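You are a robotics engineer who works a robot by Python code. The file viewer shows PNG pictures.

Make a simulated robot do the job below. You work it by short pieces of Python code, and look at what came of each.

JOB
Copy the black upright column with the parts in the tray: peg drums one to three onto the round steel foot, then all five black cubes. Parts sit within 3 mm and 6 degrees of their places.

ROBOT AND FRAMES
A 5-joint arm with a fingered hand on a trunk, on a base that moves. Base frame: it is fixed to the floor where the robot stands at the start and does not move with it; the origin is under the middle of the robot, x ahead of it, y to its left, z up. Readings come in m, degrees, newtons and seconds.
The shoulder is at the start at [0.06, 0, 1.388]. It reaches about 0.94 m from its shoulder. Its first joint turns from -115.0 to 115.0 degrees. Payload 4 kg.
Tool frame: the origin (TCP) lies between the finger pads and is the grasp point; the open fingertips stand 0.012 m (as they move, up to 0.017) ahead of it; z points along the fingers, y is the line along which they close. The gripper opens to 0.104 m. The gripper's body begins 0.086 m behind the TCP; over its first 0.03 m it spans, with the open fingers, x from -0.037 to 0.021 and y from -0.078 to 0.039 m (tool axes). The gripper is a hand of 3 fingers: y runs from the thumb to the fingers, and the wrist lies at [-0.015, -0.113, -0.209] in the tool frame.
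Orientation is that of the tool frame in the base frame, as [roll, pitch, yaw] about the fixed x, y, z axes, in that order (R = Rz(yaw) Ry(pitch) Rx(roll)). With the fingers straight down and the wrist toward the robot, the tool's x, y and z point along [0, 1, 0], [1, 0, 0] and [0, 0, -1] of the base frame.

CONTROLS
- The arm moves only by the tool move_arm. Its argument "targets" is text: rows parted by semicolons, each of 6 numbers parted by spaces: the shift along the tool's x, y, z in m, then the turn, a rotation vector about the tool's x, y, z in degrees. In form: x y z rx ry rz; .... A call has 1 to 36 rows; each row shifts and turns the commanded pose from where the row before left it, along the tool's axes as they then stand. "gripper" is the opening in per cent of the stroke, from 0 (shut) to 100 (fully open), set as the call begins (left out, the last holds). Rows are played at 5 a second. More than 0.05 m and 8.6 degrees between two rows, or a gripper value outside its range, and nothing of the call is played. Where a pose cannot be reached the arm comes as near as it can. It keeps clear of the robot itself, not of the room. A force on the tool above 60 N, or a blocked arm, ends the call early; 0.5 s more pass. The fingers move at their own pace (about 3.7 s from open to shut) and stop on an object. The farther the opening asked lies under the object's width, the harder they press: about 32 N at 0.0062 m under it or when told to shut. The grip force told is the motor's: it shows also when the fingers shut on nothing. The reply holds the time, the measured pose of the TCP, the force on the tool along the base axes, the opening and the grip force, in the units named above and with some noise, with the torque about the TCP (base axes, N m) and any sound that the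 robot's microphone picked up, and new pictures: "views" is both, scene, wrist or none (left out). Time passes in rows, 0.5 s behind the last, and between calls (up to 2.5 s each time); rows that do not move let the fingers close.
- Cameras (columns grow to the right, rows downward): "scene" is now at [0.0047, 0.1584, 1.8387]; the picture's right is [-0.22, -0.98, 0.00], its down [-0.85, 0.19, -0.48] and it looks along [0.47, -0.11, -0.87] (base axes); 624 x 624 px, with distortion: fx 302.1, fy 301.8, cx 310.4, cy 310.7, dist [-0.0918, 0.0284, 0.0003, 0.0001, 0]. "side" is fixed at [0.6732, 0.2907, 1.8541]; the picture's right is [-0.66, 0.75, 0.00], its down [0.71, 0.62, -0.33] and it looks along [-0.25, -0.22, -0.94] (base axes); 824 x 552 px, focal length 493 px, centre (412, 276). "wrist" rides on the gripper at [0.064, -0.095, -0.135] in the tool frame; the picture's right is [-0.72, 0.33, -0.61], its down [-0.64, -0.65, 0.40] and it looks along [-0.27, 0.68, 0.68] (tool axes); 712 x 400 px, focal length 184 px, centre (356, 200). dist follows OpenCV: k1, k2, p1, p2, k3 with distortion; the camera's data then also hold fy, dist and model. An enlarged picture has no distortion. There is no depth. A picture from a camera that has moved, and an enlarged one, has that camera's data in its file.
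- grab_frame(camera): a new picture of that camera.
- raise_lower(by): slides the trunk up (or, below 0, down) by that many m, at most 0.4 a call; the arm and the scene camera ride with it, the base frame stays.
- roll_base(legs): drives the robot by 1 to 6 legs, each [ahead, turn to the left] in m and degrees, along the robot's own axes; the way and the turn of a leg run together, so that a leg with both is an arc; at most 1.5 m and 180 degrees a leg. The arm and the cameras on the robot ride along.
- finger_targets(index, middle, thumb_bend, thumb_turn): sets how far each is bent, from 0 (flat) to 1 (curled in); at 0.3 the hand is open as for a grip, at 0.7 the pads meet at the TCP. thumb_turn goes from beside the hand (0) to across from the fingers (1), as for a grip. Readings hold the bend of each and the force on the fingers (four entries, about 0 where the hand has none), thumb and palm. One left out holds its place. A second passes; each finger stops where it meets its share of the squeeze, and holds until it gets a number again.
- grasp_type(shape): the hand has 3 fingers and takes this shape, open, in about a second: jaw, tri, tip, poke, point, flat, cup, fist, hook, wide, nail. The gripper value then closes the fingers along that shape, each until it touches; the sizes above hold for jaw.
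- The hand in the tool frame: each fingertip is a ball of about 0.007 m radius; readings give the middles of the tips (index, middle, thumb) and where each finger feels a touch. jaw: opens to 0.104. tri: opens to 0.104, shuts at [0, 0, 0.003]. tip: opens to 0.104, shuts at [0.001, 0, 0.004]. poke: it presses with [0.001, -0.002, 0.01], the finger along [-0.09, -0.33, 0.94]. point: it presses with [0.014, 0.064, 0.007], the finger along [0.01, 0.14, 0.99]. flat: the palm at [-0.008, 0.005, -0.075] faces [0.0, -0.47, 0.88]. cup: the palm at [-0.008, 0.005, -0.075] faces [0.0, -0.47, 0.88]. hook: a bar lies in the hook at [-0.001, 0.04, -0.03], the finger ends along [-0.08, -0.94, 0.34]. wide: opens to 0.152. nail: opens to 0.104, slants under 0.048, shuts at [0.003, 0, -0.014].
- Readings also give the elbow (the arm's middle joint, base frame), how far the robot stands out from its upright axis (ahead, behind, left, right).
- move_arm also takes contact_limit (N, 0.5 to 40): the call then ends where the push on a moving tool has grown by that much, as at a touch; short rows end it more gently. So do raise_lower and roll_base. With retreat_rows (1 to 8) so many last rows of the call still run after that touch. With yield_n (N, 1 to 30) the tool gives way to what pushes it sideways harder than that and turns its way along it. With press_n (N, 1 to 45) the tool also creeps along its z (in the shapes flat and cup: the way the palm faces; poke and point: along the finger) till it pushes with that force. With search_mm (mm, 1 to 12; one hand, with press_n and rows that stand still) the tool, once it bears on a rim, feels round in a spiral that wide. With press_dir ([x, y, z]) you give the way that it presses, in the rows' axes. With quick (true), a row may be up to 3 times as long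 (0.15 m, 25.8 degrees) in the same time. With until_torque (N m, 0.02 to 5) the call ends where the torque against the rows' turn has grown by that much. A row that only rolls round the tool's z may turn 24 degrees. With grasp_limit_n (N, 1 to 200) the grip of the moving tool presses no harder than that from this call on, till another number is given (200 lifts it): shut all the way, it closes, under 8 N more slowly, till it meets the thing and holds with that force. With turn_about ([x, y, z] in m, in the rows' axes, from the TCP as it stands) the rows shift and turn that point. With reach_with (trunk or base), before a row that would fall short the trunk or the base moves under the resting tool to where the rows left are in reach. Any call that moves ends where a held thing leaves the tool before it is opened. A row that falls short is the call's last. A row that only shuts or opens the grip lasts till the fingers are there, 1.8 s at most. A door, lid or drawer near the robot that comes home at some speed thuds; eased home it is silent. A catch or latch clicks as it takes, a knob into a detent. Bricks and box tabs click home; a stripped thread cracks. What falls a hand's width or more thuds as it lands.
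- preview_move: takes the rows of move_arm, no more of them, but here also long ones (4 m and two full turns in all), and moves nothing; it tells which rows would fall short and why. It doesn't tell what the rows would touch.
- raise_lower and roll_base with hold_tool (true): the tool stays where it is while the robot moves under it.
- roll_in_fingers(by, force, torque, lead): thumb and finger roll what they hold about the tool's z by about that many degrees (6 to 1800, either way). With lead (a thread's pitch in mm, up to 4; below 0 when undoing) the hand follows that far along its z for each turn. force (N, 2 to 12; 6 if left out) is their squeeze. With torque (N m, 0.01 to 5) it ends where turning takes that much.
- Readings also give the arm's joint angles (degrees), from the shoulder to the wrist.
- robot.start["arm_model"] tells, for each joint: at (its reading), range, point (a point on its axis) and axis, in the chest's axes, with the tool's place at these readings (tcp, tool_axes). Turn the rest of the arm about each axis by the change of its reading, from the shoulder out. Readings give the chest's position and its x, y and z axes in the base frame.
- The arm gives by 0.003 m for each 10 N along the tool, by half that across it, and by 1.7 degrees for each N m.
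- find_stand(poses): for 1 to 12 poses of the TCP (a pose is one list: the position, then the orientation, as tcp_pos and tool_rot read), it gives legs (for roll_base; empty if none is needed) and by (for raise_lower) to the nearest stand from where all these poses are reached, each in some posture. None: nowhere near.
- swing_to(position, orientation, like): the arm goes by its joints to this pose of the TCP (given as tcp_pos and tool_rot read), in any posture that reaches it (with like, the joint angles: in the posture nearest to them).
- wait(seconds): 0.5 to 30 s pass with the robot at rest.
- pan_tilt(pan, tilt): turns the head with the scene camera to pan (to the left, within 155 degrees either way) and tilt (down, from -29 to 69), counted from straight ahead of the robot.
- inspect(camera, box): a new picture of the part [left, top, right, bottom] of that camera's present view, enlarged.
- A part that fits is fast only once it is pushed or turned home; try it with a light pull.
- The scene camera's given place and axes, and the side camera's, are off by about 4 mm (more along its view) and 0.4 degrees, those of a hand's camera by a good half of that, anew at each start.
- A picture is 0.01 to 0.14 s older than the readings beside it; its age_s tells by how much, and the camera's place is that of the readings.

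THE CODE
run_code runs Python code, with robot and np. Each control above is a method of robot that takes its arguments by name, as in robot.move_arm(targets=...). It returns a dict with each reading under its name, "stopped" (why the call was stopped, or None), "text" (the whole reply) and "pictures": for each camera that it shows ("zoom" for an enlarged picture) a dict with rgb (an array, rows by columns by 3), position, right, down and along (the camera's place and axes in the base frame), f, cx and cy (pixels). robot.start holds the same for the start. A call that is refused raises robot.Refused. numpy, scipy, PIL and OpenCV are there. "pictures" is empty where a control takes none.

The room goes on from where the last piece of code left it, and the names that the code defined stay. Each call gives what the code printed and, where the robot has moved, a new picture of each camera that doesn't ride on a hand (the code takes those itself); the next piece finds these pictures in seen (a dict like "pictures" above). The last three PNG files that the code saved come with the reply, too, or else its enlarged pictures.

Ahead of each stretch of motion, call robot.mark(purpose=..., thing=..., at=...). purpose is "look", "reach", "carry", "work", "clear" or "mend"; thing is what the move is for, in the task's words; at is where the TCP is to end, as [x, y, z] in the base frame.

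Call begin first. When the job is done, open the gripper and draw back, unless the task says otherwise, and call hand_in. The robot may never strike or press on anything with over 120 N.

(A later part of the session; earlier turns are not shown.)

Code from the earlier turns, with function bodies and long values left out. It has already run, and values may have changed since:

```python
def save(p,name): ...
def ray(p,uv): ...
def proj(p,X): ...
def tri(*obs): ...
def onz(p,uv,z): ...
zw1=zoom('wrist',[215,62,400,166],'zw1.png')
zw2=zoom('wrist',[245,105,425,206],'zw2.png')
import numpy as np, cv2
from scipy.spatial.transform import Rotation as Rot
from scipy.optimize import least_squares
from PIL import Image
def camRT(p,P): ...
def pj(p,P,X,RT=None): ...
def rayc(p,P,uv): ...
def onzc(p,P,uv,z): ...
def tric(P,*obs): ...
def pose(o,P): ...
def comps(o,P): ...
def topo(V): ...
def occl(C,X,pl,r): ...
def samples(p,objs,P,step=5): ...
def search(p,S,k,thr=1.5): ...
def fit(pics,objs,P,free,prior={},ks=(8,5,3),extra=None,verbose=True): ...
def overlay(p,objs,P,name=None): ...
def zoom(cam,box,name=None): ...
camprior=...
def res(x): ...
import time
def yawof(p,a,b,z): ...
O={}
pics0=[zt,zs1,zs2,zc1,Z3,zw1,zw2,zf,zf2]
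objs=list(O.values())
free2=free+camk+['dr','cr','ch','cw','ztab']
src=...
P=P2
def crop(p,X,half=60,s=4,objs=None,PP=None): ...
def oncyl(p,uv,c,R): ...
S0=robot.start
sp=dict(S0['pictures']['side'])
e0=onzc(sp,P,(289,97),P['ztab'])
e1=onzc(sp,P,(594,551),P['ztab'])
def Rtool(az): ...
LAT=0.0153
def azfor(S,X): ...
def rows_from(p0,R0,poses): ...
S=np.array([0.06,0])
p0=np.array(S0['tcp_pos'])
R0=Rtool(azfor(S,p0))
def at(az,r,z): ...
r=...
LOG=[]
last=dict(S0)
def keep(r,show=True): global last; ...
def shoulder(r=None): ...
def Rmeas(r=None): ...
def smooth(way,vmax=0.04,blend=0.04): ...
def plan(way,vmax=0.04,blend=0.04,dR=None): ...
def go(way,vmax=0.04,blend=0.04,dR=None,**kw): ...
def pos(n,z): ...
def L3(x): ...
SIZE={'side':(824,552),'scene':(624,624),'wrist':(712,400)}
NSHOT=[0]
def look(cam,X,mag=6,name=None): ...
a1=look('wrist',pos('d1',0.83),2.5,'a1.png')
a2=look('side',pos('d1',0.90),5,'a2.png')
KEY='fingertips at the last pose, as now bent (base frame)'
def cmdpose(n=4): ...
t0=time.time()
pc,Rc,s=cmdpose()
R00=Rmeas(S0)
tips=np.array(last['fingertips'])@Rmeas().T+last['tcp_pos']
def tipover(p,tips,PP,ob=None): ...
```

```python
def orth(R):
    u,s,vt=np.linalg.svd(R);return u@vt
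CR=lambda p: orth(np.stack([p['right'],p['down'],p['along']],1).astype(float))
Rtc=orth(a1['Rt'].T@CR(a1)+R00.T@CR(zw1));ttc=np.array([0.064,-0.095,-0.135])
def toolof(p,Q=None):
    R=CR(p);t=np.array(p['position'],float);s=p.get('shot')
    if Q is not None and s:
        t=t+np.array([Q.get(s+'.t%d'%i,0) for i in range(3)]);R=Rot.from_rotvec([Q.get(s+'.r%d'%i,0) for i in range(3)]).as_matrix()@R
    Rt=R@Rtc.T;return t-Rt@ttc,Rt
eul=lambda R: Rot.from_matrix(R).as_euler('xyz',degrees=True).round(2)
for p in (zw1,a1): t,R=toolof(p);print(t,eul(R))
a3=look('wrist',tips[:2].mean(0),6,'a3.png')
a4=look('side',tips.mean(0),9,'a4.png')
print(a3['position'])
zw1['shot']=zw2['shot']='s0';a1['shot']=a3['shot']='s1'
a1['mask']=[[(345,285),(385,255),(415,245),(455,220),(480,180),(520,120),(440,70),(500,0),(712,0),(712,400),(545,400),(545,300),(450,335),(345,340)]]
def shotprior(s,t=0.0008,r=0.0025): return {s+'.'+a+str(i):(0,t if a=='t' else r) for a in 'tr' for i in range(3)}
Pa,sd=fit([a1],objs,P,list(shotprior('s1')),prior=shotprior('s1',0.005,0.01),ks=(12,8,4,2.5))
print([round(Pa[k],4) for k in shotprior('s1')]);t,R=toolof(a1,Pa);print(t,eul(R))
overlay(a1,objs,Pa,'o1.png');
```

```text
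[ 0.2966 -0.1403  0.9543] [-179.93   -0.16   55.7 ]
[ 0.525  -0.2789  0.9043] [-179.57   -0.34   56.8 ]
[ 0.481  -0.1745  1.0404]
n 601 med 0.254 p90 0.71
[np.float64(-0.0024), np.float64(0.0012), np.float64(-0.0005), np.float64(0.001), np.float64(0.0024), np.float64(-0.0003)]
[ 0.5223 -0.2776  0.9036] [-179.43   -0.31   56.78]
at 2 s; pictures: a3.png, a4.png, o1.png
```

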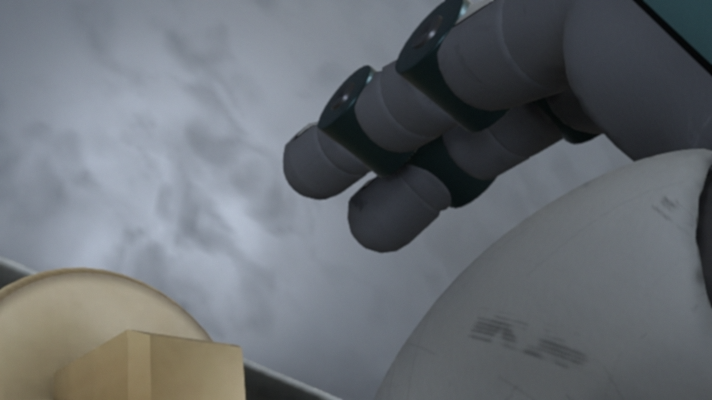

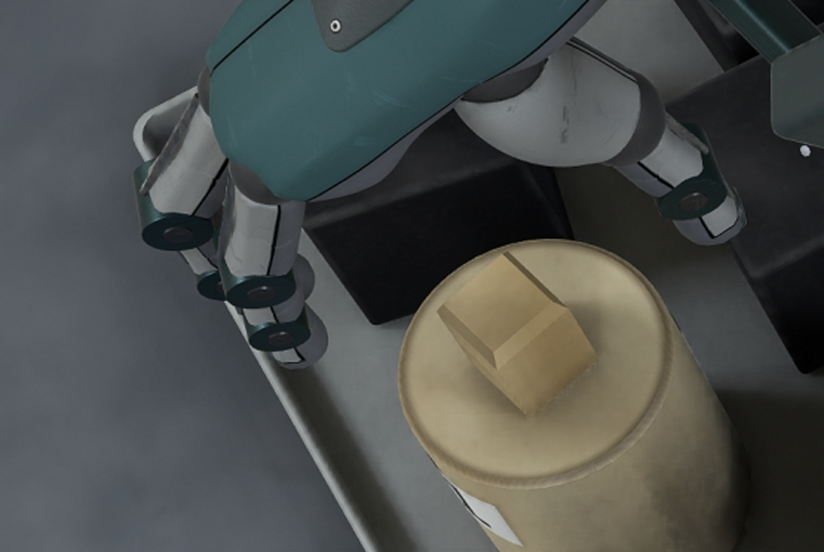

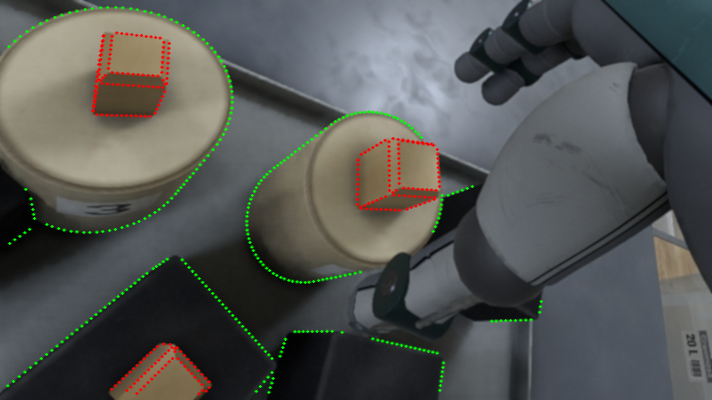

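```python
tipsT=np.array([[0.006,0.0505,0.0042],[-0.011,0.051,0.0045],[0.0,-0.0515,0.0025]])
tipobs=[(a3,0,(315,167),4),(a3,1,(383,217),4),(a4,0,(300,339),4),(a4,2,(709,213),5)]
def ex(Q):
    t,R=toolof(a1,Q);X=tipsT@R.T+t;out=[(Q['ztray']-Q['ztab']-0.003)/0.002,(Q['dh']-0.085)/0.0003]
    for p,i,uv,s in tipobs: out+=list((pj(p,Q,X[i])[0]-uv)/s)
    return out
pr=dict(camprior);pr.update(shotprior('s0',0.0012,0.003));pr.update(shotprior('s1',0.0012,0.003))
free3=free2+list(shotprior('s0'))+list(shotprior('s1'))
P3,sd=fit(pics0+[a1],objs,Pa,free3,prior=pr,ks=(3,2.5),extra=ex)
for k in free3:print(k,round(np.degrees(P3[k]),2) if 'yaw' in k else round(P3[k],4),round(sd.get(k,0),4),end=' | ')
print();print(np.round(ex(P3),2))
P=P3
t,R=toolof(a1,P);print(t,eul(R),'d1 top in tool',R.T@(pos('d1',P['ztray']+0.085)-t))
X=tipsT@R.T+t
Image.fromarray(tipover(a3,X,P)).save('o1.png');Image.fromarray(tipover(a4,X,P)).save('o2.png')
```

```text
n 6297 med 0.227 p90 0.53
d1.x 0.5284 0.0011 | d1.y -0.2807 0.0013 | d1.yaw -2.28 0.0043 | d2.x 0.5871 0.0011 | d2.y -0.0809 0.0012 | d2.yaw -25.36 0.0046 | d3.x 0.5576 0.001 | d3.y -0.1813 0.0012 | d3.yaw 4.75 0.0041 | cA.x 0.5254 0.001 | cA.y -0.1207 0.0011 | cA.yaw -42.72 0.0024 | cB.x 0.4645 0.001 | cB.y -0.2054 0.0012 | cB.yaw 42.68 0.0024 | cC.x 0.4343 0.001 | cC.y -0.2889 0.0012 | cC.yaw -17.78 0.0032 | cD.x 0.3909 0.0011 | cD.y -0.3494 0.0013 | cD.yaw -13.42 0.0038 | cE.x 0.4989 0.0011 | cE.y -0.3812 0.0014 | cE.yaw -28.32 0.0032 | ft.x 0.652 0.0015 | ft.y 0.4044 0.0017 | ft.yaw -8.98 0.0037 | dw 0.0698 0.0002 | dh 0.0851 0.0002 | cwid 0.0592 0.0002 | chh 0.06 0.0002 | pwd1 0.023 0.0001 | pwd2 0.02 0.0001 | pwc 0.0171 0.0 | pwf 0.026 0.0001 | ph 0.032 0.0001 | phf 0.0314 0.0002 | ztray 0.7664 0.0016 | fw 0.1377 0.0004 | fh 0.012 0.0003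 | side.t0 -0.001 0.0015 | side.t1 -0.0002 0.0011 | side.t2 0.0001 0.0025 | side.r0 0.0011 0.0004 | side.r1 -0.0006 0.0008 | side.r2 -0.003 0.0019 | scene.t0 0.0021 0.0015 | scene.t1 -0.0016 0.0013 | scene.t2 -0.0069 0.0025 | scene.r0 0.0019 0.0009 | scene.r1 0.0058 0.0011 | scene.r2 0.001 0.0018 | wrist.t0 0.0013 0.0005 | wrist.t1 -0.0021 0.0006 | wrist.t2 0.0037 0.0013 | wrist.r0 -0.0015 0.0018 | wrist.r1 0.0002 0.0017 | wrist.r2 -0.0021 0.0019 | dr 0.0021 0.0001 | cr 0.0021 0.0001 | ch 0.0041 0.0001 | cw 0.002 0.0 | ztab 0.7627 0.0016 | s0.t0 0.0009 0.0009 | s0.t1 -0.0002 0.0008 | s0.t2 0.0001 0.0008 | s0.r0 -0.0002 0.0017 | s0.r1 0.0013 0.0018 | s0.r2 0.0001 0.0019 | s1.t0 -0.0009 0.0009 | s1.t1 0.0007 0.0009 | s1.t2 -0.0005 0.0009 | s1.r0 0.0007 0.0018 | s1.r1 0.0031 0.0018 | s1.r2 -0.0001 0.0019 | 
[ 0.35  0.37  0.62 -0.85 -0.55  0.61 -0.76  0.12 -0.2  -0.43]
[ 0.5237 -0.2781  0.9036] [-179.4    -0.28   56.79] d1 top in tool [0.0001 0.0059 0.0521]
at 2 s; pictures: o1.png, o2.png
```

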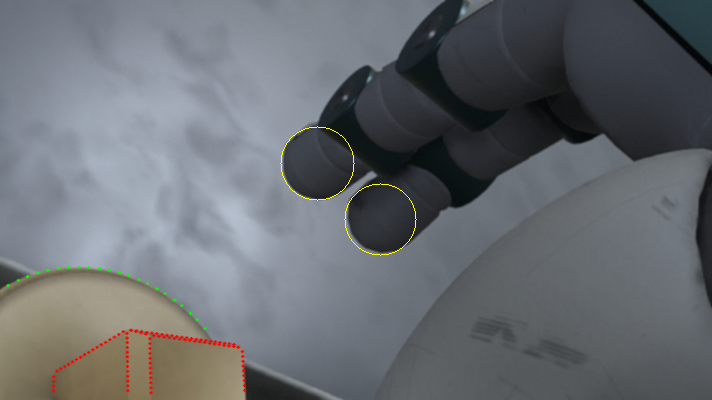

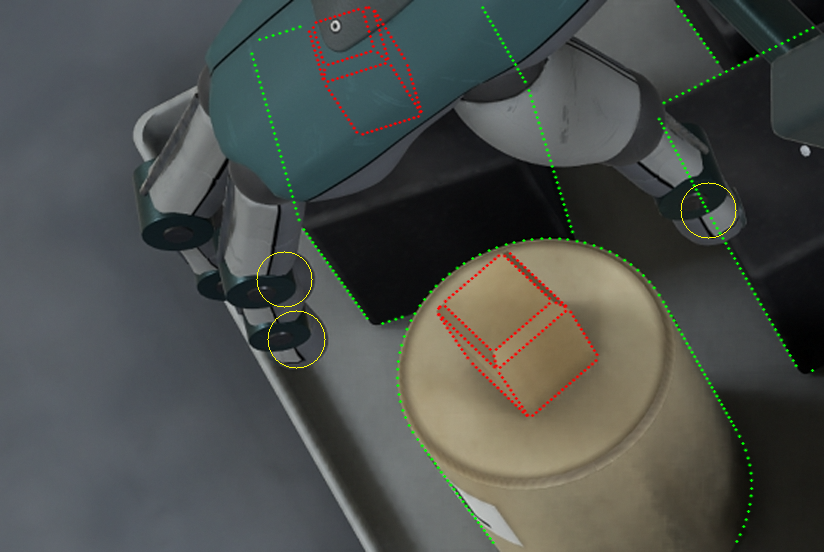

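```python
LAT=0.016
def cmdR():
    f=lambda v: np.array(robot.preview_move(targets='%.5f %.5f %.5f 0 0 0'%tuple(v))[KEY]).mean(0)
    a=(f([1.8,0,0])-f([-1.8,0,0]));c=(f([0,0,1.8])-f([0,0,-1.8]));a/=np.linalg.norm(a);c/=np.linalg.norm(c)
    return orth(np.stack([a,np.cross(c,a),c],1))
def plan(way,p0=None,vmax=0.04,blend=0.04,off=(0,0,0),Rc=None,tail=0):
    # off: wanted turn of the tool (its axes, degrees) off the straight-down radial pose; None keeps the present one
    S=shoulder();p0=np.array(last['tcp_pos'] if p0 is None else p0,float);pts=smooth([p0]+list(way),vmax,blend)
    R0=cmdR() if Rc is None else Rc
    o0=Rot.from_matrix(Rtool(azfor(S,p0)).T@R0).as_rotvec(degrees=True);o1=o0 if off is None else np.array(off,float)
    n=len(pts);ps=[(p,Rtool(azfor(S,p))@Rot.from_rotvec(o0+(o1-o0)*min(1,(i+1)/max(1,0.6*n)),degrees=True).as_matrix()) for i,p in enumerate(pts)]
    return rows_from(p0,R0,ps+[ps[-1]]*tail)
def go(way,p0=None,vmax=0.04,blend=0.04,off=(0,0,0),tail=0,**kw):
    return keep(robot.move_arm(targets=plan(way,p0,vmax,blend,off,tail=tail),**kw))
STILL=lambda n: '; '.join(['0 0 0 0 0 0']*n)
def fing(): print('tips',last['fingertips'],'ff',last['finger forces'],'bend',last['bend'])
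t,R=toolof(a1,P)
g=pos('d1',P['ztray']+0.085-0.018)+0.0012*R[:,0]
robot.mark(purpose='reach',thing='drum one',at=L3(g))
go([g+[0,0,0.04],g],p0=t,vmax=0.022,blend=0.015)
b1=look('wrist',pos('d1',0.83),2.5,'b1.png')
b2=look('side',pos('d1',0.85),6,'b2.png')
t,R=toolof(b1);print(t,eul(R),g)
```

```text
Traceback (most recent call last):
  File "code14", line 15, in go
    return keep(robot.move_arm(targets=plan(way,p0,vmax,blend,off,tail=tail),**kw))
                                       ~~~~^^^^^^^^^^^^^^^^^^^^^^^^^^^^^^^^^
  File "code14", line 10, in plan
    R0=cmdR() if Rc is None else Rc
       ~~~~^^
  File "code14", line 5, in cmdR
    a=(f([1.8,0,0])-f([-1.8,0,0]));c=(f([0,0,1.8])-f([0,0,-1.8]));a/=np.linalg.norm(a);c/=np.linalg.norm(c)
       ~^^^^^^^^^^^
  File "code14", line 4, in <lambda>
    f=lambda v: np.array(robot.preview_move(targets='%.5f %.5f %.5f 0 0 0'%tuple(v))[KEY]).mean(0)
                         ~~~~~~~~~~~~~~~~~~^^^^^^^^^^^^^^^^^^^^^^^^^^^^^^^^^^^^^^^^^
Refused: 1.8 is not a number from -1.5 to 1.5
at 2 s; pictures: none, as the robot has not moved
```

```python
def cmdR():
    f=lambda v: np.array(robot.preview_move(targets='%.5f %.5f %.5f 0 0 0'%tuple(v))[KEY]).mean(0)
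    a=(f([1.4,0,0])-f([-1.4,0,0]));c=(f([0,0,1.4])-f([0,0,-1.4]));a/=np.linalg.norm(a);c/=np.linalg.norm(c)
    return orth(np.stack([a,np.cross(c,a),c],1))
robot.mark(purpose='reach',thing='drum one',at=L3(g))
go([g+[0,0,0.04],g],p0=t,vmax=0.022,blend=0.015)
b1=look('wrist',pos('d1',0.83),2.5)
b2=look('side',pos('d1',0.85),6)
t,R=toolof(b1);print(t,eul(R),g)
X=tipsT@R.T+t
Image.fromarray(tipover(b1,X,P)).save('o1.png');Image.fromarray(tipover(b2,X,P)).save('o2.png')
```

```text
t 3.7 stop None tcp [0.527, -0.2844, 0.8347] [-179.9, 0.1, 57.4] F [1.4, 0.2, 0.9] T [-0.01, -0.01, 0.02] open 0.0867 0.1 J [32.8, 83.7, 0.0, 87.4, 0.0, -27.9, -0.2] base [0.0011, 0.0034, -0.1] chest [-0.0006, -0.0013, 1.3883] {"joints allow a turn about the tool's z of": [0.0, 0.0]}
[ 0.5292 -0.2833  0.8356] [-179.74    0.1    57.36] [ 0.529  -0.2797  0.8334]
at 4 s; pictures: scene, side, o1.png, o2.png
```

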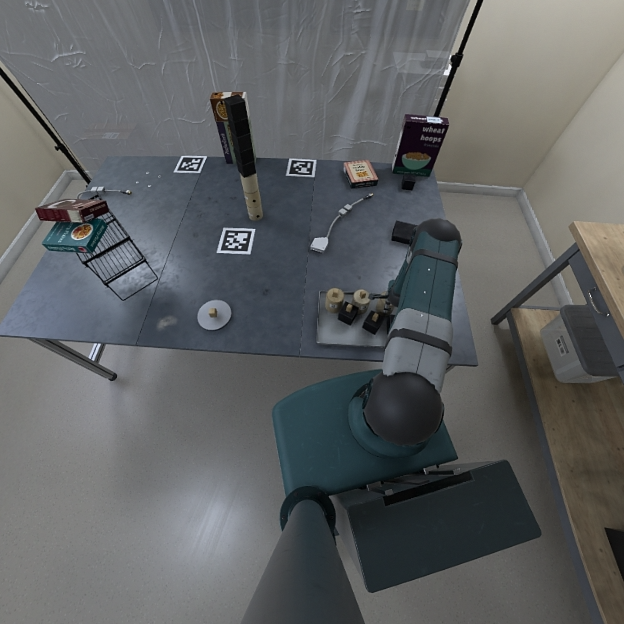

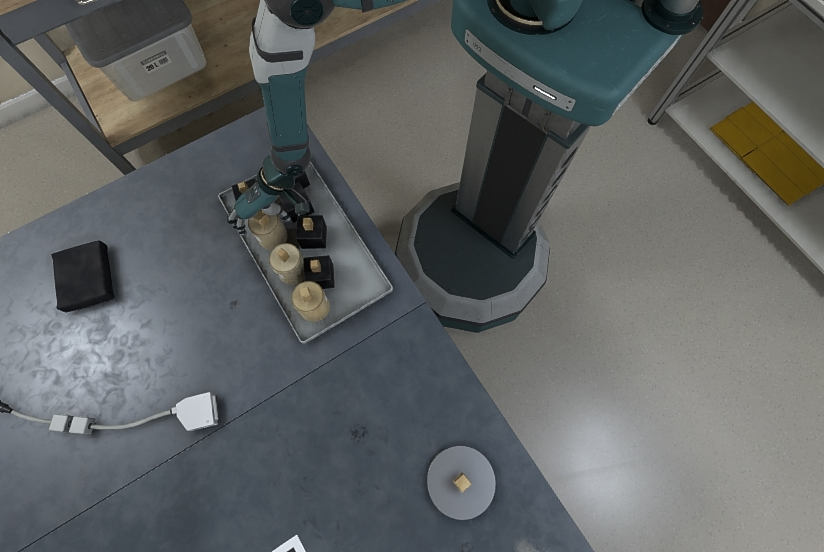

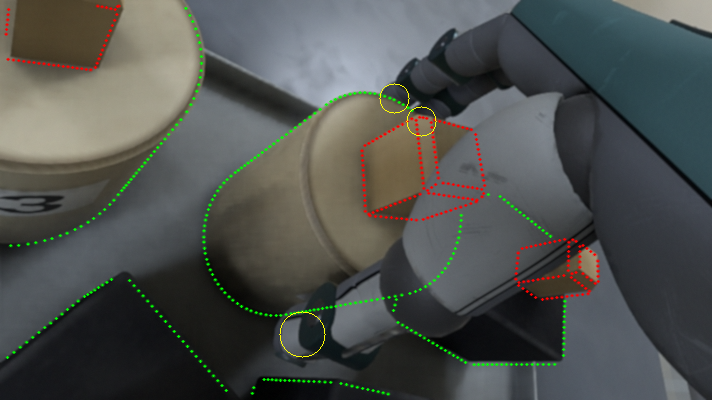

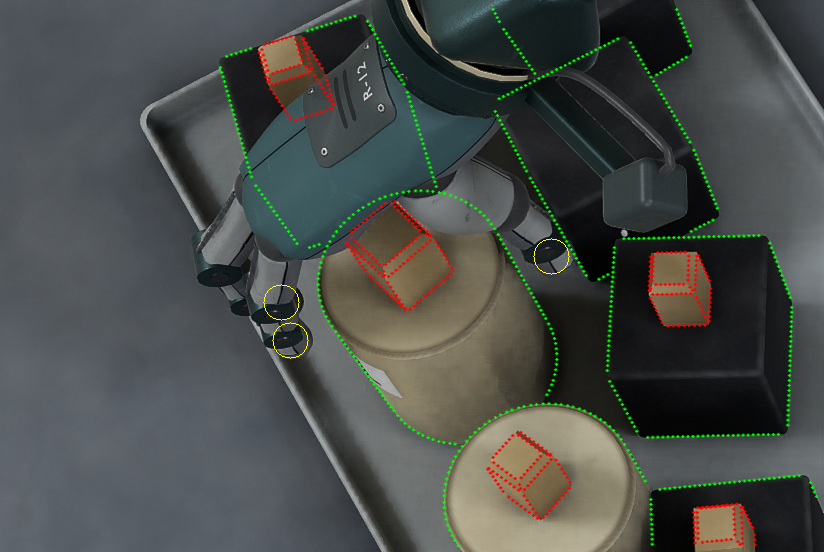

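```python
def handfit(p,ob,ks=(8,4,2.5)):
    global P
    NSHOT[0]+=1;s='h%d'%NSHOT[0];p['shot']=s
    P,sd=fit([p],ob,P,list(shotprior(s)),prior=shotprior(s,0.002,0.002),ks=ks)
    print('shot',np.array([P[k] for k in shotprior(s)]));return toolof(p,P)
b1['mask']=[[(268,305),(305,280),(340,275),(378,255),(400,210),(425,160),(455,125),(380,105),(400,50),(515,0),(712,0),(712,400),(640,400),(560,270),(460,345),(350,378),(270,370)]]
t,R=handfit(b1,objs);print(t,eul(R),R.T@(g-t))
d=R.T@(g-t)
assert np.linalg.norm(d)<0.006
keep(robot.move_arm(targets='%.4f %.4f %.4f 0 0 0; '%tuple(d)+STILL(4),gripper=55,grasp_limit_n=20));fing()
b3=look('wrist',pos('d1',0.83),2.5)
b4=look('side',pos('d1',0.85),6)
t,R=toolof(b3);print(t,eul(R),g)
X=np.array(last['fingertips'])@R.T+t
Image.fromarray(tipover(b3,X,P)).save('o1.png');Image.fromarray(tipover(b4,X,P)).save('o2.png')
```

```text
n 336 med 0.22 p90 0.63
shot [-0.0007  0.0012  0.0002 -0.0015  0.0007 -0.0012]
[ 0.5283 -0.2824  0.8359] [-179.76    0.2    57.28] [ 0.0026 -0.0008  0.0025]
t 5.0 stop None tcp [0.5285, -0.2812, 0.831] [-179.9, 0.0, 57.4] F [0.4, -1.4, 0.6] T [-0.04, -0.01, 0.02] open 0.0612 20.1 J [32.6, 84.2, 0.0, 86.9, 0.0, -28.0, 0.0] base [0.0011, 0.0034, -0.1] chest [-0.0006, -0.0013, 1.3883] {'mean force': [-0.01, -0.19, 0.09], 'touch': [[0.0046, 0.035, 0.0048], [-0.0098, 0.0346, 0.0042], [-0.0014, -0.0336, 0.0029]], "joints allow a turn about the tool's z of": [0.0, 0.0]}
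tips [[0.0068, 0.0389, 0.0032], [-0.0111, 0.0389, 0.0037], [0.0005, -0.0387, 0.0031]] ff [12.8, 7.0, 0.1, 0.0, 19.4, 0.1] bend [0.45, 0.45, 0.47, 0.99]
[ 0.5289 -0.2812  0.8325] [-179.83    0.06   57.5 ] [ 0.529  -0.2797  0.8334]
at 5 s; pictures: scene, side, o1.png, o2.png
```

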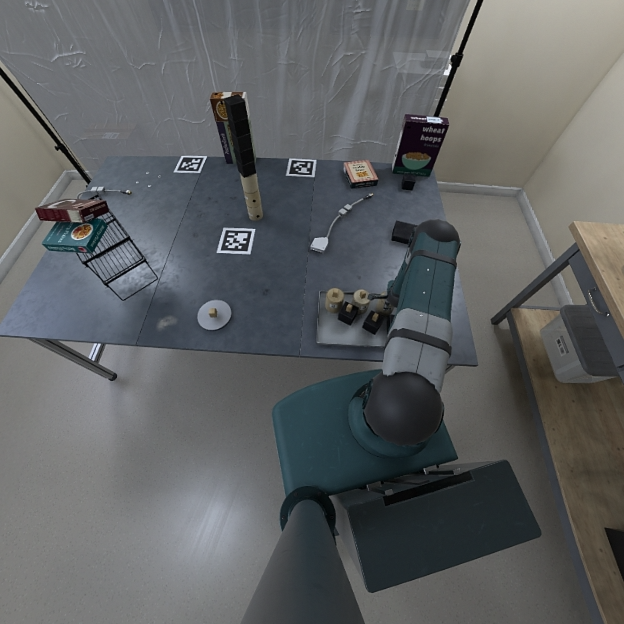

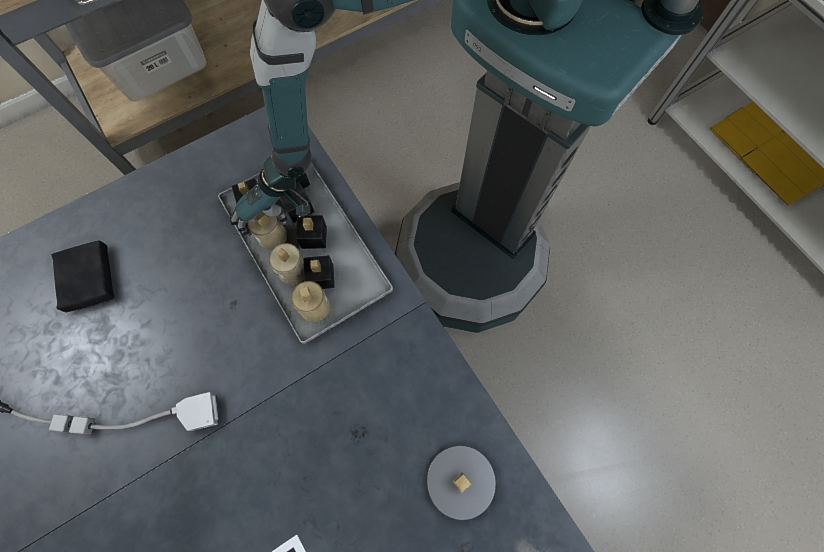

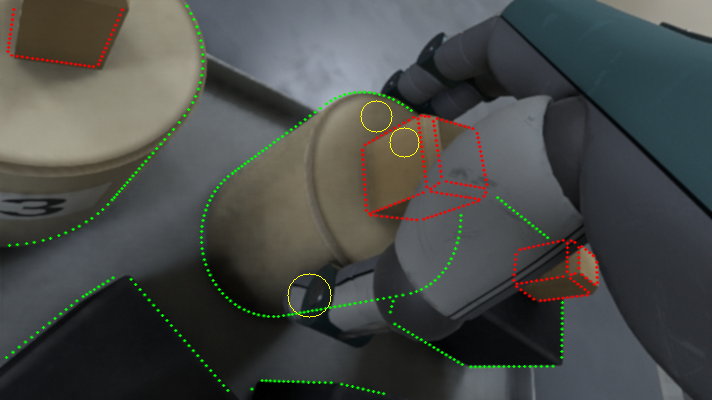

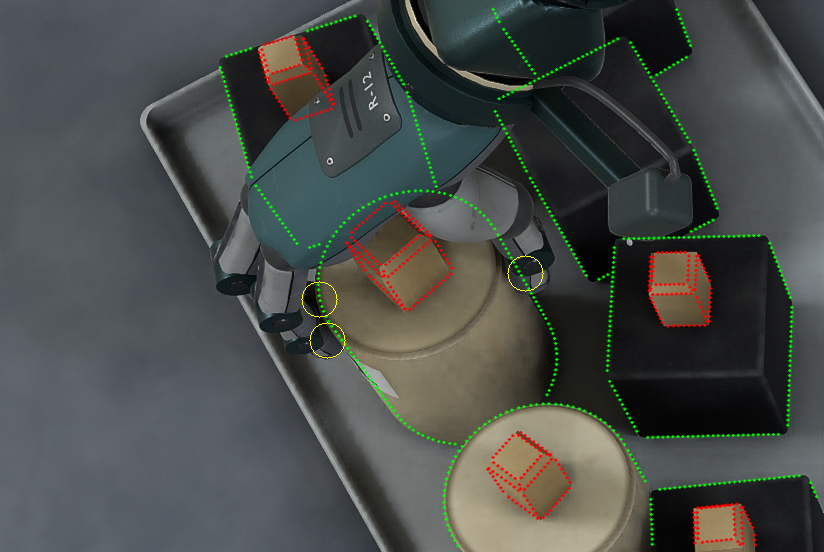

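```python
MASKD=[[(285,275),(305,250),(335,262),(378,250),(395,215),(425,160),(455,125),(378,100),(400,50),(515,0),(712,0),(712,400),(640,400),(560,270),(460,345),(350,355),(285,330)]]
b3['mask']=MASKD
tg,Rg=handfit(b3,objs);print(tg,eul(Rg))
GR={'d1':(tg,Rg)}
robot.mark(purpose='carry',thing='drum one',at=L3(pos('ft',0.841)))
go([[tg[0],tg[1],0.98]],p0=tg,vmax=0.035);fing()
assert last['finger_force']>10 and last['opening']>0.058
keep(robot.roll_base(legs=[[0,-100]],hold_tool=True));print(last['text'])
```

```text
n 347 med 0.318 p90 0.8
shot [ 0.      0.0012  0.0005  0.0011 -0.0019 -0.002 ]
[ 0.529 -0.28   0.833] [-179.89   -0.05   57.38]
t 6.6 stop None tcp [0.5268, -0.2791, 0.9803] [-179.9, 0.0, 57.5] F [0.0, 0.2, -1.8] T [0.01, 0.01, 0.0] open 0.0609 19.2 J [32.5, 59.8, 0.0, 106.9, 0.0, -23.7, 0.1] base [0.0011, 0.0034, -0.1] chest [-0.0006, -0.0012, 1.3883] {'touch': [[0.0051, 0.0353, 0.0044], [-0.0104, 0.0344, 0.005], [-0.001, -0.0332, 0.0027]], "joints allow a turn about the tool's z of": [0.0, 0.0]}
tips [[0.0068, 0.0389, 0.0032], [-0.0111, 0.0389, 0.0037], [0.0005, -0.0387, 0.0031]] ff [12.7, 6.5, 0.1, 0.1, 19.1, 0.1] bend [0.45, 0.45, 0.48, 1.0]
t 9.3 stop None tcp [0.5272, -0.2795, 0.9798] [-180.0, -0.4, 58.0] F [0.5, 0.3, -1.4] T [0.0, 0.0, 0.0] open 0.0609 19.5 J [19.9, 59.6, 0.0, 107.8, 0.0, -24.5, 0.7] base [-0.0011, -0.0005, -11.7] chest [-0.0005, -0.0013, 1.3883] {'touch': [[0.0051, 0.0344, 0.004], [-0.01, 0.0349, 0.0042], [-0.0014, -0.0339, 0.0022]], 'cut short': 'leg 1'}
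t: 9.3
tcp_pos: [0.5272, -0.2795, 0.9798]
tool_rot: [-180.0, -0.4, 58.0]
ft_force: [0.5, 0.3, -1.4]
wrist_torque: [0.0, 0.0, 0.0]
opening: 0.0609
finger_force: 19.5
shape: jaw
bend: [0.45, 0.45, 0.48, 1.0]
finger forces: [12.7, 6.5, 0.0, 0.0, 19.2, 0.0]
fingertips: [[0.0068, 0.0389, 0.0032], [-0.0111, 0.0389, 0.0037], [0.0005, -0.0387, 0.0031]]
touch: [[0.0051, 0.0344, 0.004], [-0.01, 0.0349, 0.0042], [-0.0014, -0.0339, 0.0022]]
joint angles: [19.9, 59.6, 0.0, 107.8, 0.0, -24.5, 0.7]
elbow: [0.3237, -0.1716, 1.5303]
trunk travel left (down, up): [-0.901, 0.089]
robot x, y, heading: [-0.0011, -0.0005, -11.7]
stands out: [0.636, 0.286, 0.326, 0.326]
chest position: [-0.0005, -0.0013, 1.3883]
chest axes: [[0.9799, -0.1993, -0.0002], [0.1993, 0.9799, 0.0001], [0.0001, -0.0001, 1.0]]
head pan, tilt: [-12.7, 61.0]
cut short: leg 1
at 9 s; pictures: scene, side
```

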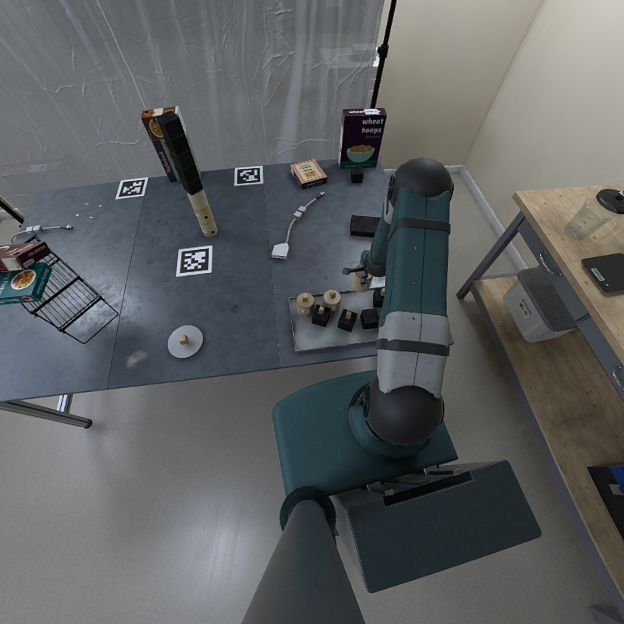

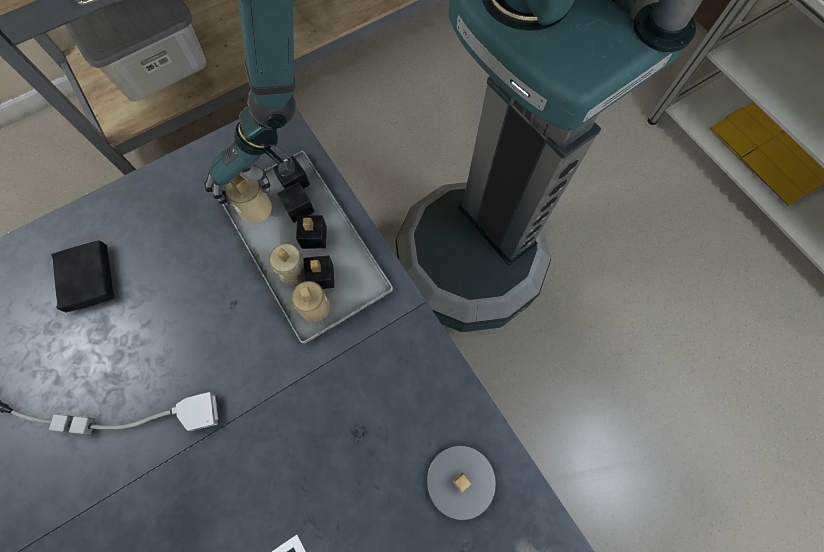

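```python
def undist(g,uv):
    K=np.array([[g['f'],0,g['cx']],[0,g['fy'],g['cy']],[0,0,1]]);x=cv2.undistortPoints(np.array([[uv]],float),K,np.array(g['dist']))[0,0];return x*g['f']+[g['cx'],g['cy']]
sc=dict(seen['scene']);sc['cam']='scene'
leg=onzc(sc,P,undist(sc,(460,296)),0);print('leg',leg)
for z in (0.8,0.9,1.0):
    A=onzc(sc,P,undist(sc,(513,192)),z);B=onzc(sc,P,undist(sc,(623,356)),z);u=(B-A)[:2]/np.linalg.norm(B-A);print(z,A,B,'dist',abs(A[0]*u[1]-A[1]*u[0]))
def basepose():
    a=last['chest axes'][0];return np.array(last['chest position'][:2]),np.degrees(np.arctan2(a[1],a[0]))
def arc(c,h,L,th):
    m=np.radians(h+th/2);return c+L*np.sinc(np.radians(th)/2/np.pi)*np.array([np.cos(m),np.sin(m)]),h+th
def legfor(X,az,hgoal=None,rgoal=None):
    c,h=basepose()
    def f(x):
        c1,h1=arc(c,h,x[0],x[1]);S=c1+0.06*np.array([np.cos(np.radians(h1)),np.sin(np.radians(h1))]);r=np.linalg.norm(X[:2]-S)
        f.o=(c1,h1,r);return [azfor(S,X)-az,(r-rgoal)*100 if rgoal else (h1-(h if hgoal is None else hgoal))]
    x=least_squares(f,[0,0]).x;f(x);print('leg',x,'ends',f.o,'J1',az-f.o[1]);return [round(float(x[0]),4),round(float(x[1]),2)]
c1=look('side',np.array(last['tcp_pos'])-[0,0,0.01],6,'c1.png');c2=look('wrist',np.array(last['tcp_pos'])-[0,0,0.01],2.8,'c2.png')
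```

```text
leg [ 0.6262 -1.3352  0.    ]
0.8 [ 0.7832 -1.4005  0.8   ] [-0.1281 -1.1279  0.8   ] dist 1.1172918624998243
0.9 [ 0.7115 -1.252   0.9   ] [-0.1126 -1.0054  0.9   ] dist 0.9954984431019245
1.0 [ 0.6398 -1.1034  1.    ] [-0.0971 -0.8829  1.    ] dist 0.8737050237040249
at 9 s; pictures: c1.png, c2.png
```

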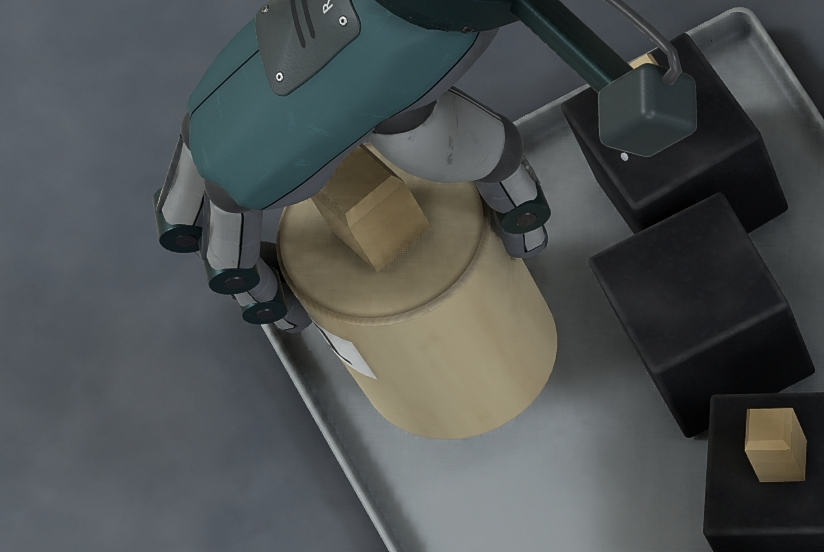

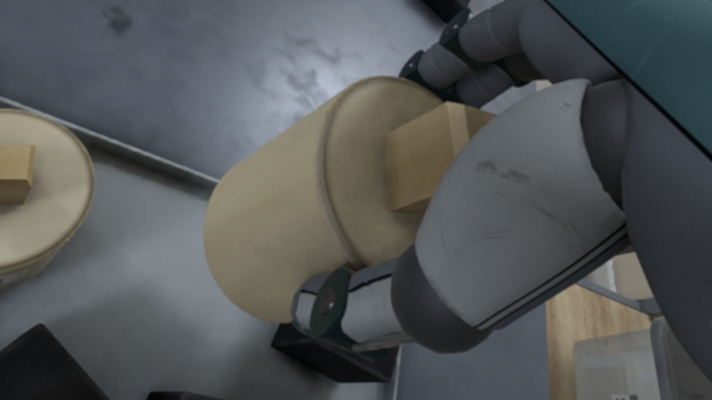

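```python
src=src.replace("        for poly in p.get('mask',[]):","""        for (A0,B0,r0,r1) in p.get('caps',[]):
            D=X-C;Ln=np.linalg.norm(D,axis=1);D=D/Ln[:,None]
            for q in np.linspace(0,1,max(2,int(np.linalg.norm(B0-A0)/(0.4*min(r0,r1))))):
                Cc=A0+(B0-A0)*q-C;tt=np.clip(D@Cc,0,Ln);ok&=np.linalg.norm(D*tt[:,None]-Cc,axis=1)>r0+(r1-r0)*q
        for poly in p.get('mask',[]):""")
open('vis.py','w').write(src); exec(src)
def caps(t,R,cam):
    I,Mi,T=[np.array(v) for v in last['fingertips']];A=np.array;C=[]
    for F,x in ((I,0.012),(Mi,-0.018)):
        dip=F+[0.3*(x-F[0]),0.008,-0.014];pip=A([0.5*(F[0]+x),0.5*F[1]+0.032,-0.036]);mcp=A([x,0.028,-0.078])
        C+=[(F,dip,0.010,0.012),(dip,pip,0.012,0.014),(pip,mcp,0.014,0.015),(mcp,A([x*0.5-0.008,-0.045,-0.122]),0.018,0.026)]
    ip=T+[0,-0.004,-0.014];mp=A([0.002,0.6*T[1]-0.022,-0.048]);mid=A([0.003,0.4*T[1]-0.022,-0.068]);cm=A([0.003,-0.026,-0.09])
    C+=[(T,ip,0.0115,0.0135),(ip,mp,0.0125,0.012),(mp,mid,0.016,0.021),(mid,cm,0.021,0.019)]
    W=A([-0.015,-0.113,-0.209])
    if cam!='wrist':C+=[(A([-0.015,-0.07,-0.152]),W,0.048,0.058),(A([0.068,-0.103,-0.143]),A([0.068,-0.104,-0.145]),0.023,0.023),(A([0.064,-0.1,-0.14]),A([0,-0.085,-0.17]),0.012,0.016)]
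    C=[(t+R@a,t+R@b,r0,r1) for a,b,r0,r1 in C]
    if cam!='wrist':
        E=A(last['elbow']);C+=[(t+R@W,E,0.055,0.065),(E,np.r_[shoulder(),last['chest position'][2]],0.065,0.07)]
    return C
def snap(X,cams=('wrist','side'),mags=dict(wrist=2.8,side=6,scene=6)):
    ps=[look(c,X,mags[c]) for c in cams];w=ps[0] if cams[0]=='wrist' else robot.grab_frame(camera='wrist')['pictures']['wrist']
    t,R=toolof(w)
    for p in ps:
        p['caps']=caps(t,R,p['cam'])
        if p['cam']!='side':p['shot']='%s%d'%(p['cam'][0],len(LOG))
    return ps
def setpose(n,R,t):
    z=R[:,2];ax=np.cross([0,0,1],z);rv=ax/max(1e-9,np.linalg.norm(ax))*np.arccos(np.clip(z[2],-1,1));Rz=Rot.from_rotvec(-rv).as_matrix()@R
    P.update({n+'.x':t[0],n+'.y':t[1],n+'.z':t[2],n+'.tx':rv[0],n+'.ty':rv[1],n+'.yaw':np.arctan2(Rz[1,0],Rz[0,0])});O[n]['z']=n+'.z'
K6=lambda n:[n+'.'+a for a in ('x','y','z','yaw','tx','ty')]
def show(n,sd=None):
    v=[P.get(k,0) for k in K6(n)];v[2]=P[O[n]['z']]
    print(n,'pos',np.round(v[:3],4),'yaw,tx,ty',np.degrees(v[3:]).round(2),'' if not sd else ('sd',np.round([sd.get(k,0) for k in K6(n)],4)))
INH={}
def inhand(n,t,R):
    Ro,to=pose(O[n],P);INH[n]=(R.T@Ro,R.T@(to-t));print('in hand: bottom',INH[n][1].round(4),'axis',INH[n][0][:,2].round(4),'yaw',np.degrees(np.arctan2(INH[n][0][0,0],INH[n][0][1,0])).round(2))
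def carry(n,t,R): setpose(n,R@INH[n][0],t+R@INH[n][1])
def objprior(n,t=0.003,r=0.03): return {k:(P.get(k,0),t if k[-2:] in('.x','.y','.z') else r) for k in K6(n)}
def sheet(ps,name='o1.png'):
    ims=[overlay(p,objs,P) for p in ps];h=max(i.shape[0] for i in ims)
    Image.fromarray(np.hstack([np.pad(i,((0,h-i.shape[0]),(0,0),(0,0))) for i in ims])).save(name)
inhand('d1',tg,Rg)
ps=snap(np.array(last['tcp_pos'])-[0,0,0.01]);carry('d1',*toolof(ps[0]));show('d1')
pr=objprior('d1');pr.update(shotprior(ps[0]['shot'],0.0012,0.002))
P,sd=fit(ps,objs,P,list(pr),prior=pr,ks=(8,4,2.5));show('d1',sd);inhand('d1',*toolof(ps[0],P));sheet(ps)
CAL=[(ps,'d1',dict(P))]
```

```text
in hand: bottom [-0.001  -0.      0.0666] axis [ 0.0009 -0.0018 -1.    ] yaw 30.33
d1 pos [ 0.5269 -0.2797  0.9149] yaw,tx,ty [-1.69  0.34 -0.18] 
n 796 med 0.238 p90 0.56
d1 pos [ 0.5282 -0.2791  0.9144] yaw,tx,ty [-1.75  0.72 -0.66] ('sd', array([0.0001, 0.0001, 0.0003, 0.005 , 0.0012, 0.0008]))
in hand: bottom [-0.0008  0.0013  0.0664] axis [-0.0102 -0.007  -0.9999] yaw 30.31
at 9 s; pictures: o1.png
```

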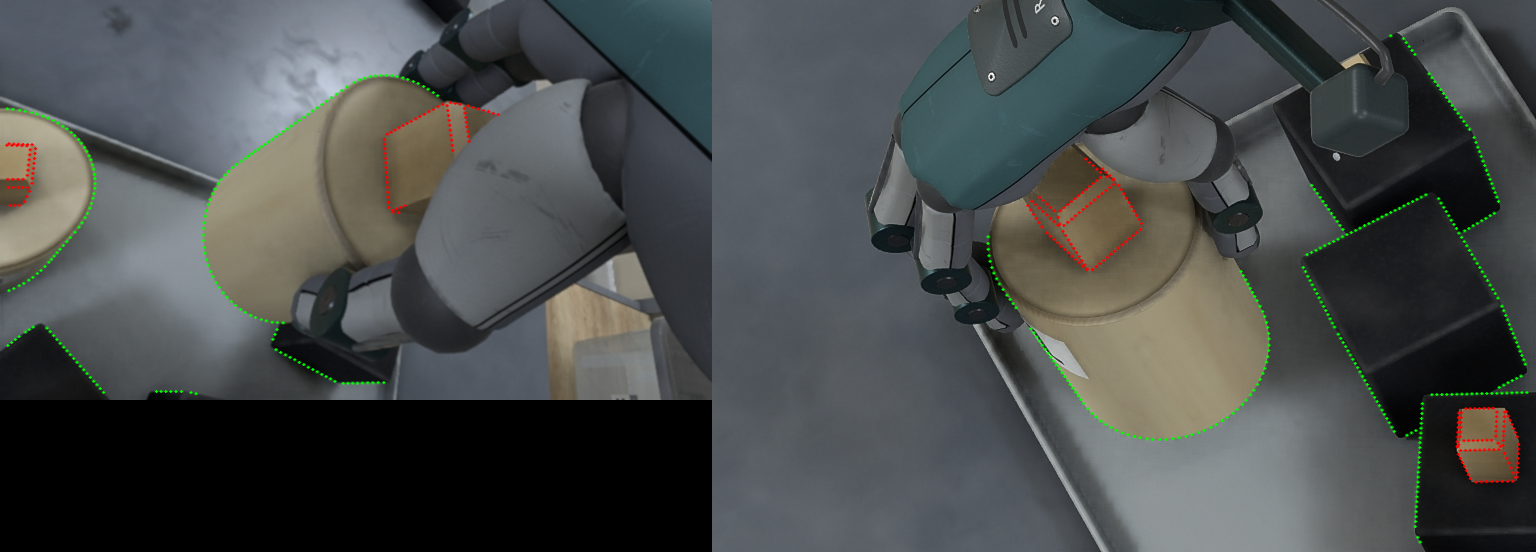

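```python
FY=np.degrees(P['ft.yaw'])
robot.mark(purpose='carry',thing='drum one',at=L3(pos('ft',0.841)))
keep(robot.roll_base(legs=[[0,round(-100.5-basepose()[1],1)]]));print(basepose())
assert last['stopped'] is None and 'cut short' not in last
lg=legfor(pos('ft',0),FY-30.3,rgoal=0.64)
assert abs(lg[1])<10 and -1<lg[0]<-0.7
keep(robot.roll_base(legs=[lg]));print(basepose(),azfor(shoulder(),pos('ft',0)),np.linalg.norm(shoulder()-pos('ft',0)[:2]))
```

```text
t 14.1 stop None tcp [-0.2778, -0.5269, 0.9787] [179.9, -0.4, -31.9] F [0.0, -0.2, -2.0] T [-0.02, -0.02, -0.04] open 0.0612 20.0 J [19.9, 59.6, 0.0, 107.8, 0.0, -24.4, 0.8] base [0.0026, 0.0022, -101.4] chest [-0.0007, -0.0014, 1.3883] {'touch': [[0.0051, 0.0351, 0.0043], [-0.0108, 0.0348, 0.0039], [-0.0018, -0.0339, 0.0031]]}
(array([-0.0007, -0.0014]), np.float64(-101.44926690536447))
leg [-0.872   2.1418] ends (array([0.1564, 0.8563]), np.float64(-99.30742738514206), np.float64(0.6400000000000493)) J1 60.02614699556621
t 18.6 stop None tcp [-0.1017, 0.3333, 0.982] [180.0, -0.5, -30.8] F [1.0, -0.2, -2.5] T [-0.02, -0.01, 0.03] open 0.0612 20.1 J [19.9, 59.6, 0.0, 107.8, 0.0, -24.4, 0.8] base [0.1682, 0.8644, -100.4] chest [0.1671, 0.8663, 1.388] {'touch': [[0.0051, 0.0353, 0.0031], [-0.0106, 0.035, 0.0039], [-0.0013, -0.0337, 0.0037]]}
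(array([0.1671, 0.8663]), np.float64(-100.29972185185622)) -40.536079853109314 0.6387275822136543
at 19 s; pictures: scene, side
```

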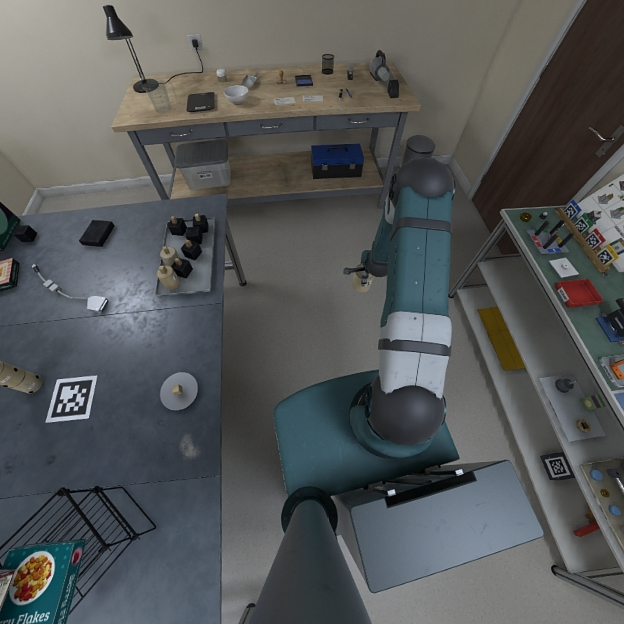

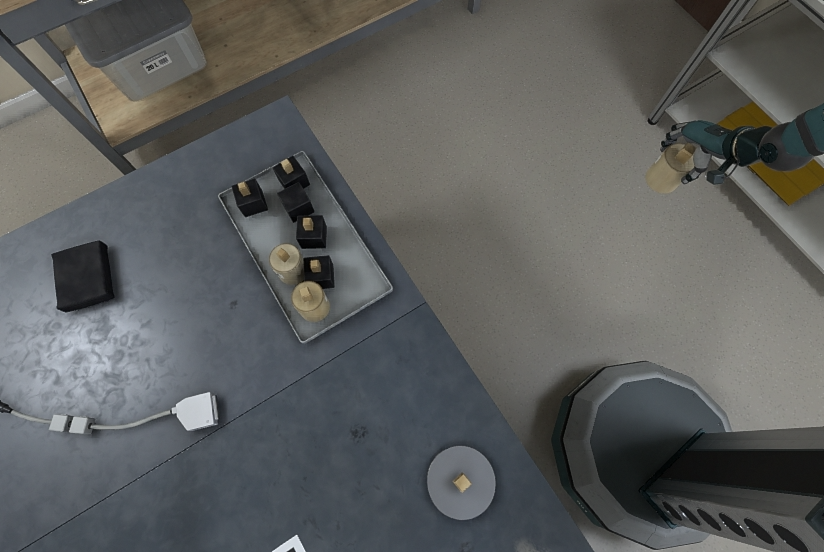

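```python
AX=np.array([0,0.602,0.799])
def Rz(a): return Rot.from_rotvec([0,0,a]).as_matrix()
def placepose(n,Xb,Rp):
    S=shoulder();Rd=Rp@INH[n][0].T;p=Xb-Rd@INH[n][1];R0=Rtool(azfor(S,p))
    o=Rot.from_matrix(R0.T@Rd).as_rotvec(degrees=True);off=np.array([o[0],0,0])+AX*(AX@o)
    R=R0@Rot.from_rotvec(off,degrees=True).as_matrix();print('wanted',o.round(2),'left over',(o-off).round(2))
    return Xb-R@INH[n][1],off
def now(): return toolof(robot.grab_frame(camera='wrist')['pictures']['wrist'])
def top(n):
    R,t=pose(O[n],P);return t+R[:,2]*P[O[n]['h']],R
Xb,Rp=top('ft');pl,off=placepose('d1',Xb,Rp);print(pl,off)
t,R=now();S=shoulder();a0=np.arctan2(*(t[:2]-S)[::-1]);a1_=np.arctan2(*(pl[:2]-S)[::-1]);r0=np.linalg.norm(t[:2]-S);r1=np.linalg.norm(pl[:2]-S)
hov=pl+[0,0,0.045]
robot.mark(purpose='carry',thing='drum one',at=L3(pl))
go([hov+[0,0,0.05],hov],p0=t,off=off,vmax=0.045,blend=0.06)
ps=snap(np.array(last['tcp_pos'])-[0,0,0.045],('wrist','side','scene'),dict(wrist=2.4,side=6,scene=6));carry('d1',*toolof(ps[0]));show('d1')
sheet(ps[:2]);sheet(ps[2:],'o2.png')
```

```text
wanted [ 0.4  -0.59 -1.11] left over [ 0.    0.16 -0.12]
[0.6524 0.4063 0.8411] [ 0.397  -0.7483 -0.9932]
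t 23.0 stop None tcp [0.651, 0.4073, 0.8831] [-179.4, 0.5, 50.4] F [-0.3, 0.3, -1.3] T [0.03, 0.02, -0.01] open 0.061 18.9 J [-60.1, 81.8, 0.0, 73.3, 0.0, -11.5, -0.8] base [0.1681, 0.8639, -100.4] chest [0.1674, 0.8653, 1.3888] {'touch': [[0.0059, 0.0353, 0.0041], [-0.0105, 0.035, 0.0038], [-0.0001, -0.0336, 0.0028]], "joints allow a turn about the tool's z of": [0.0, 0.0]}
d1 pos [0.6513 0.406  0.8182] yaw,tx,ty [-9.21  0.27  0.19]
at 23 s; pictures: scene, side, o1.png, o2.png
```

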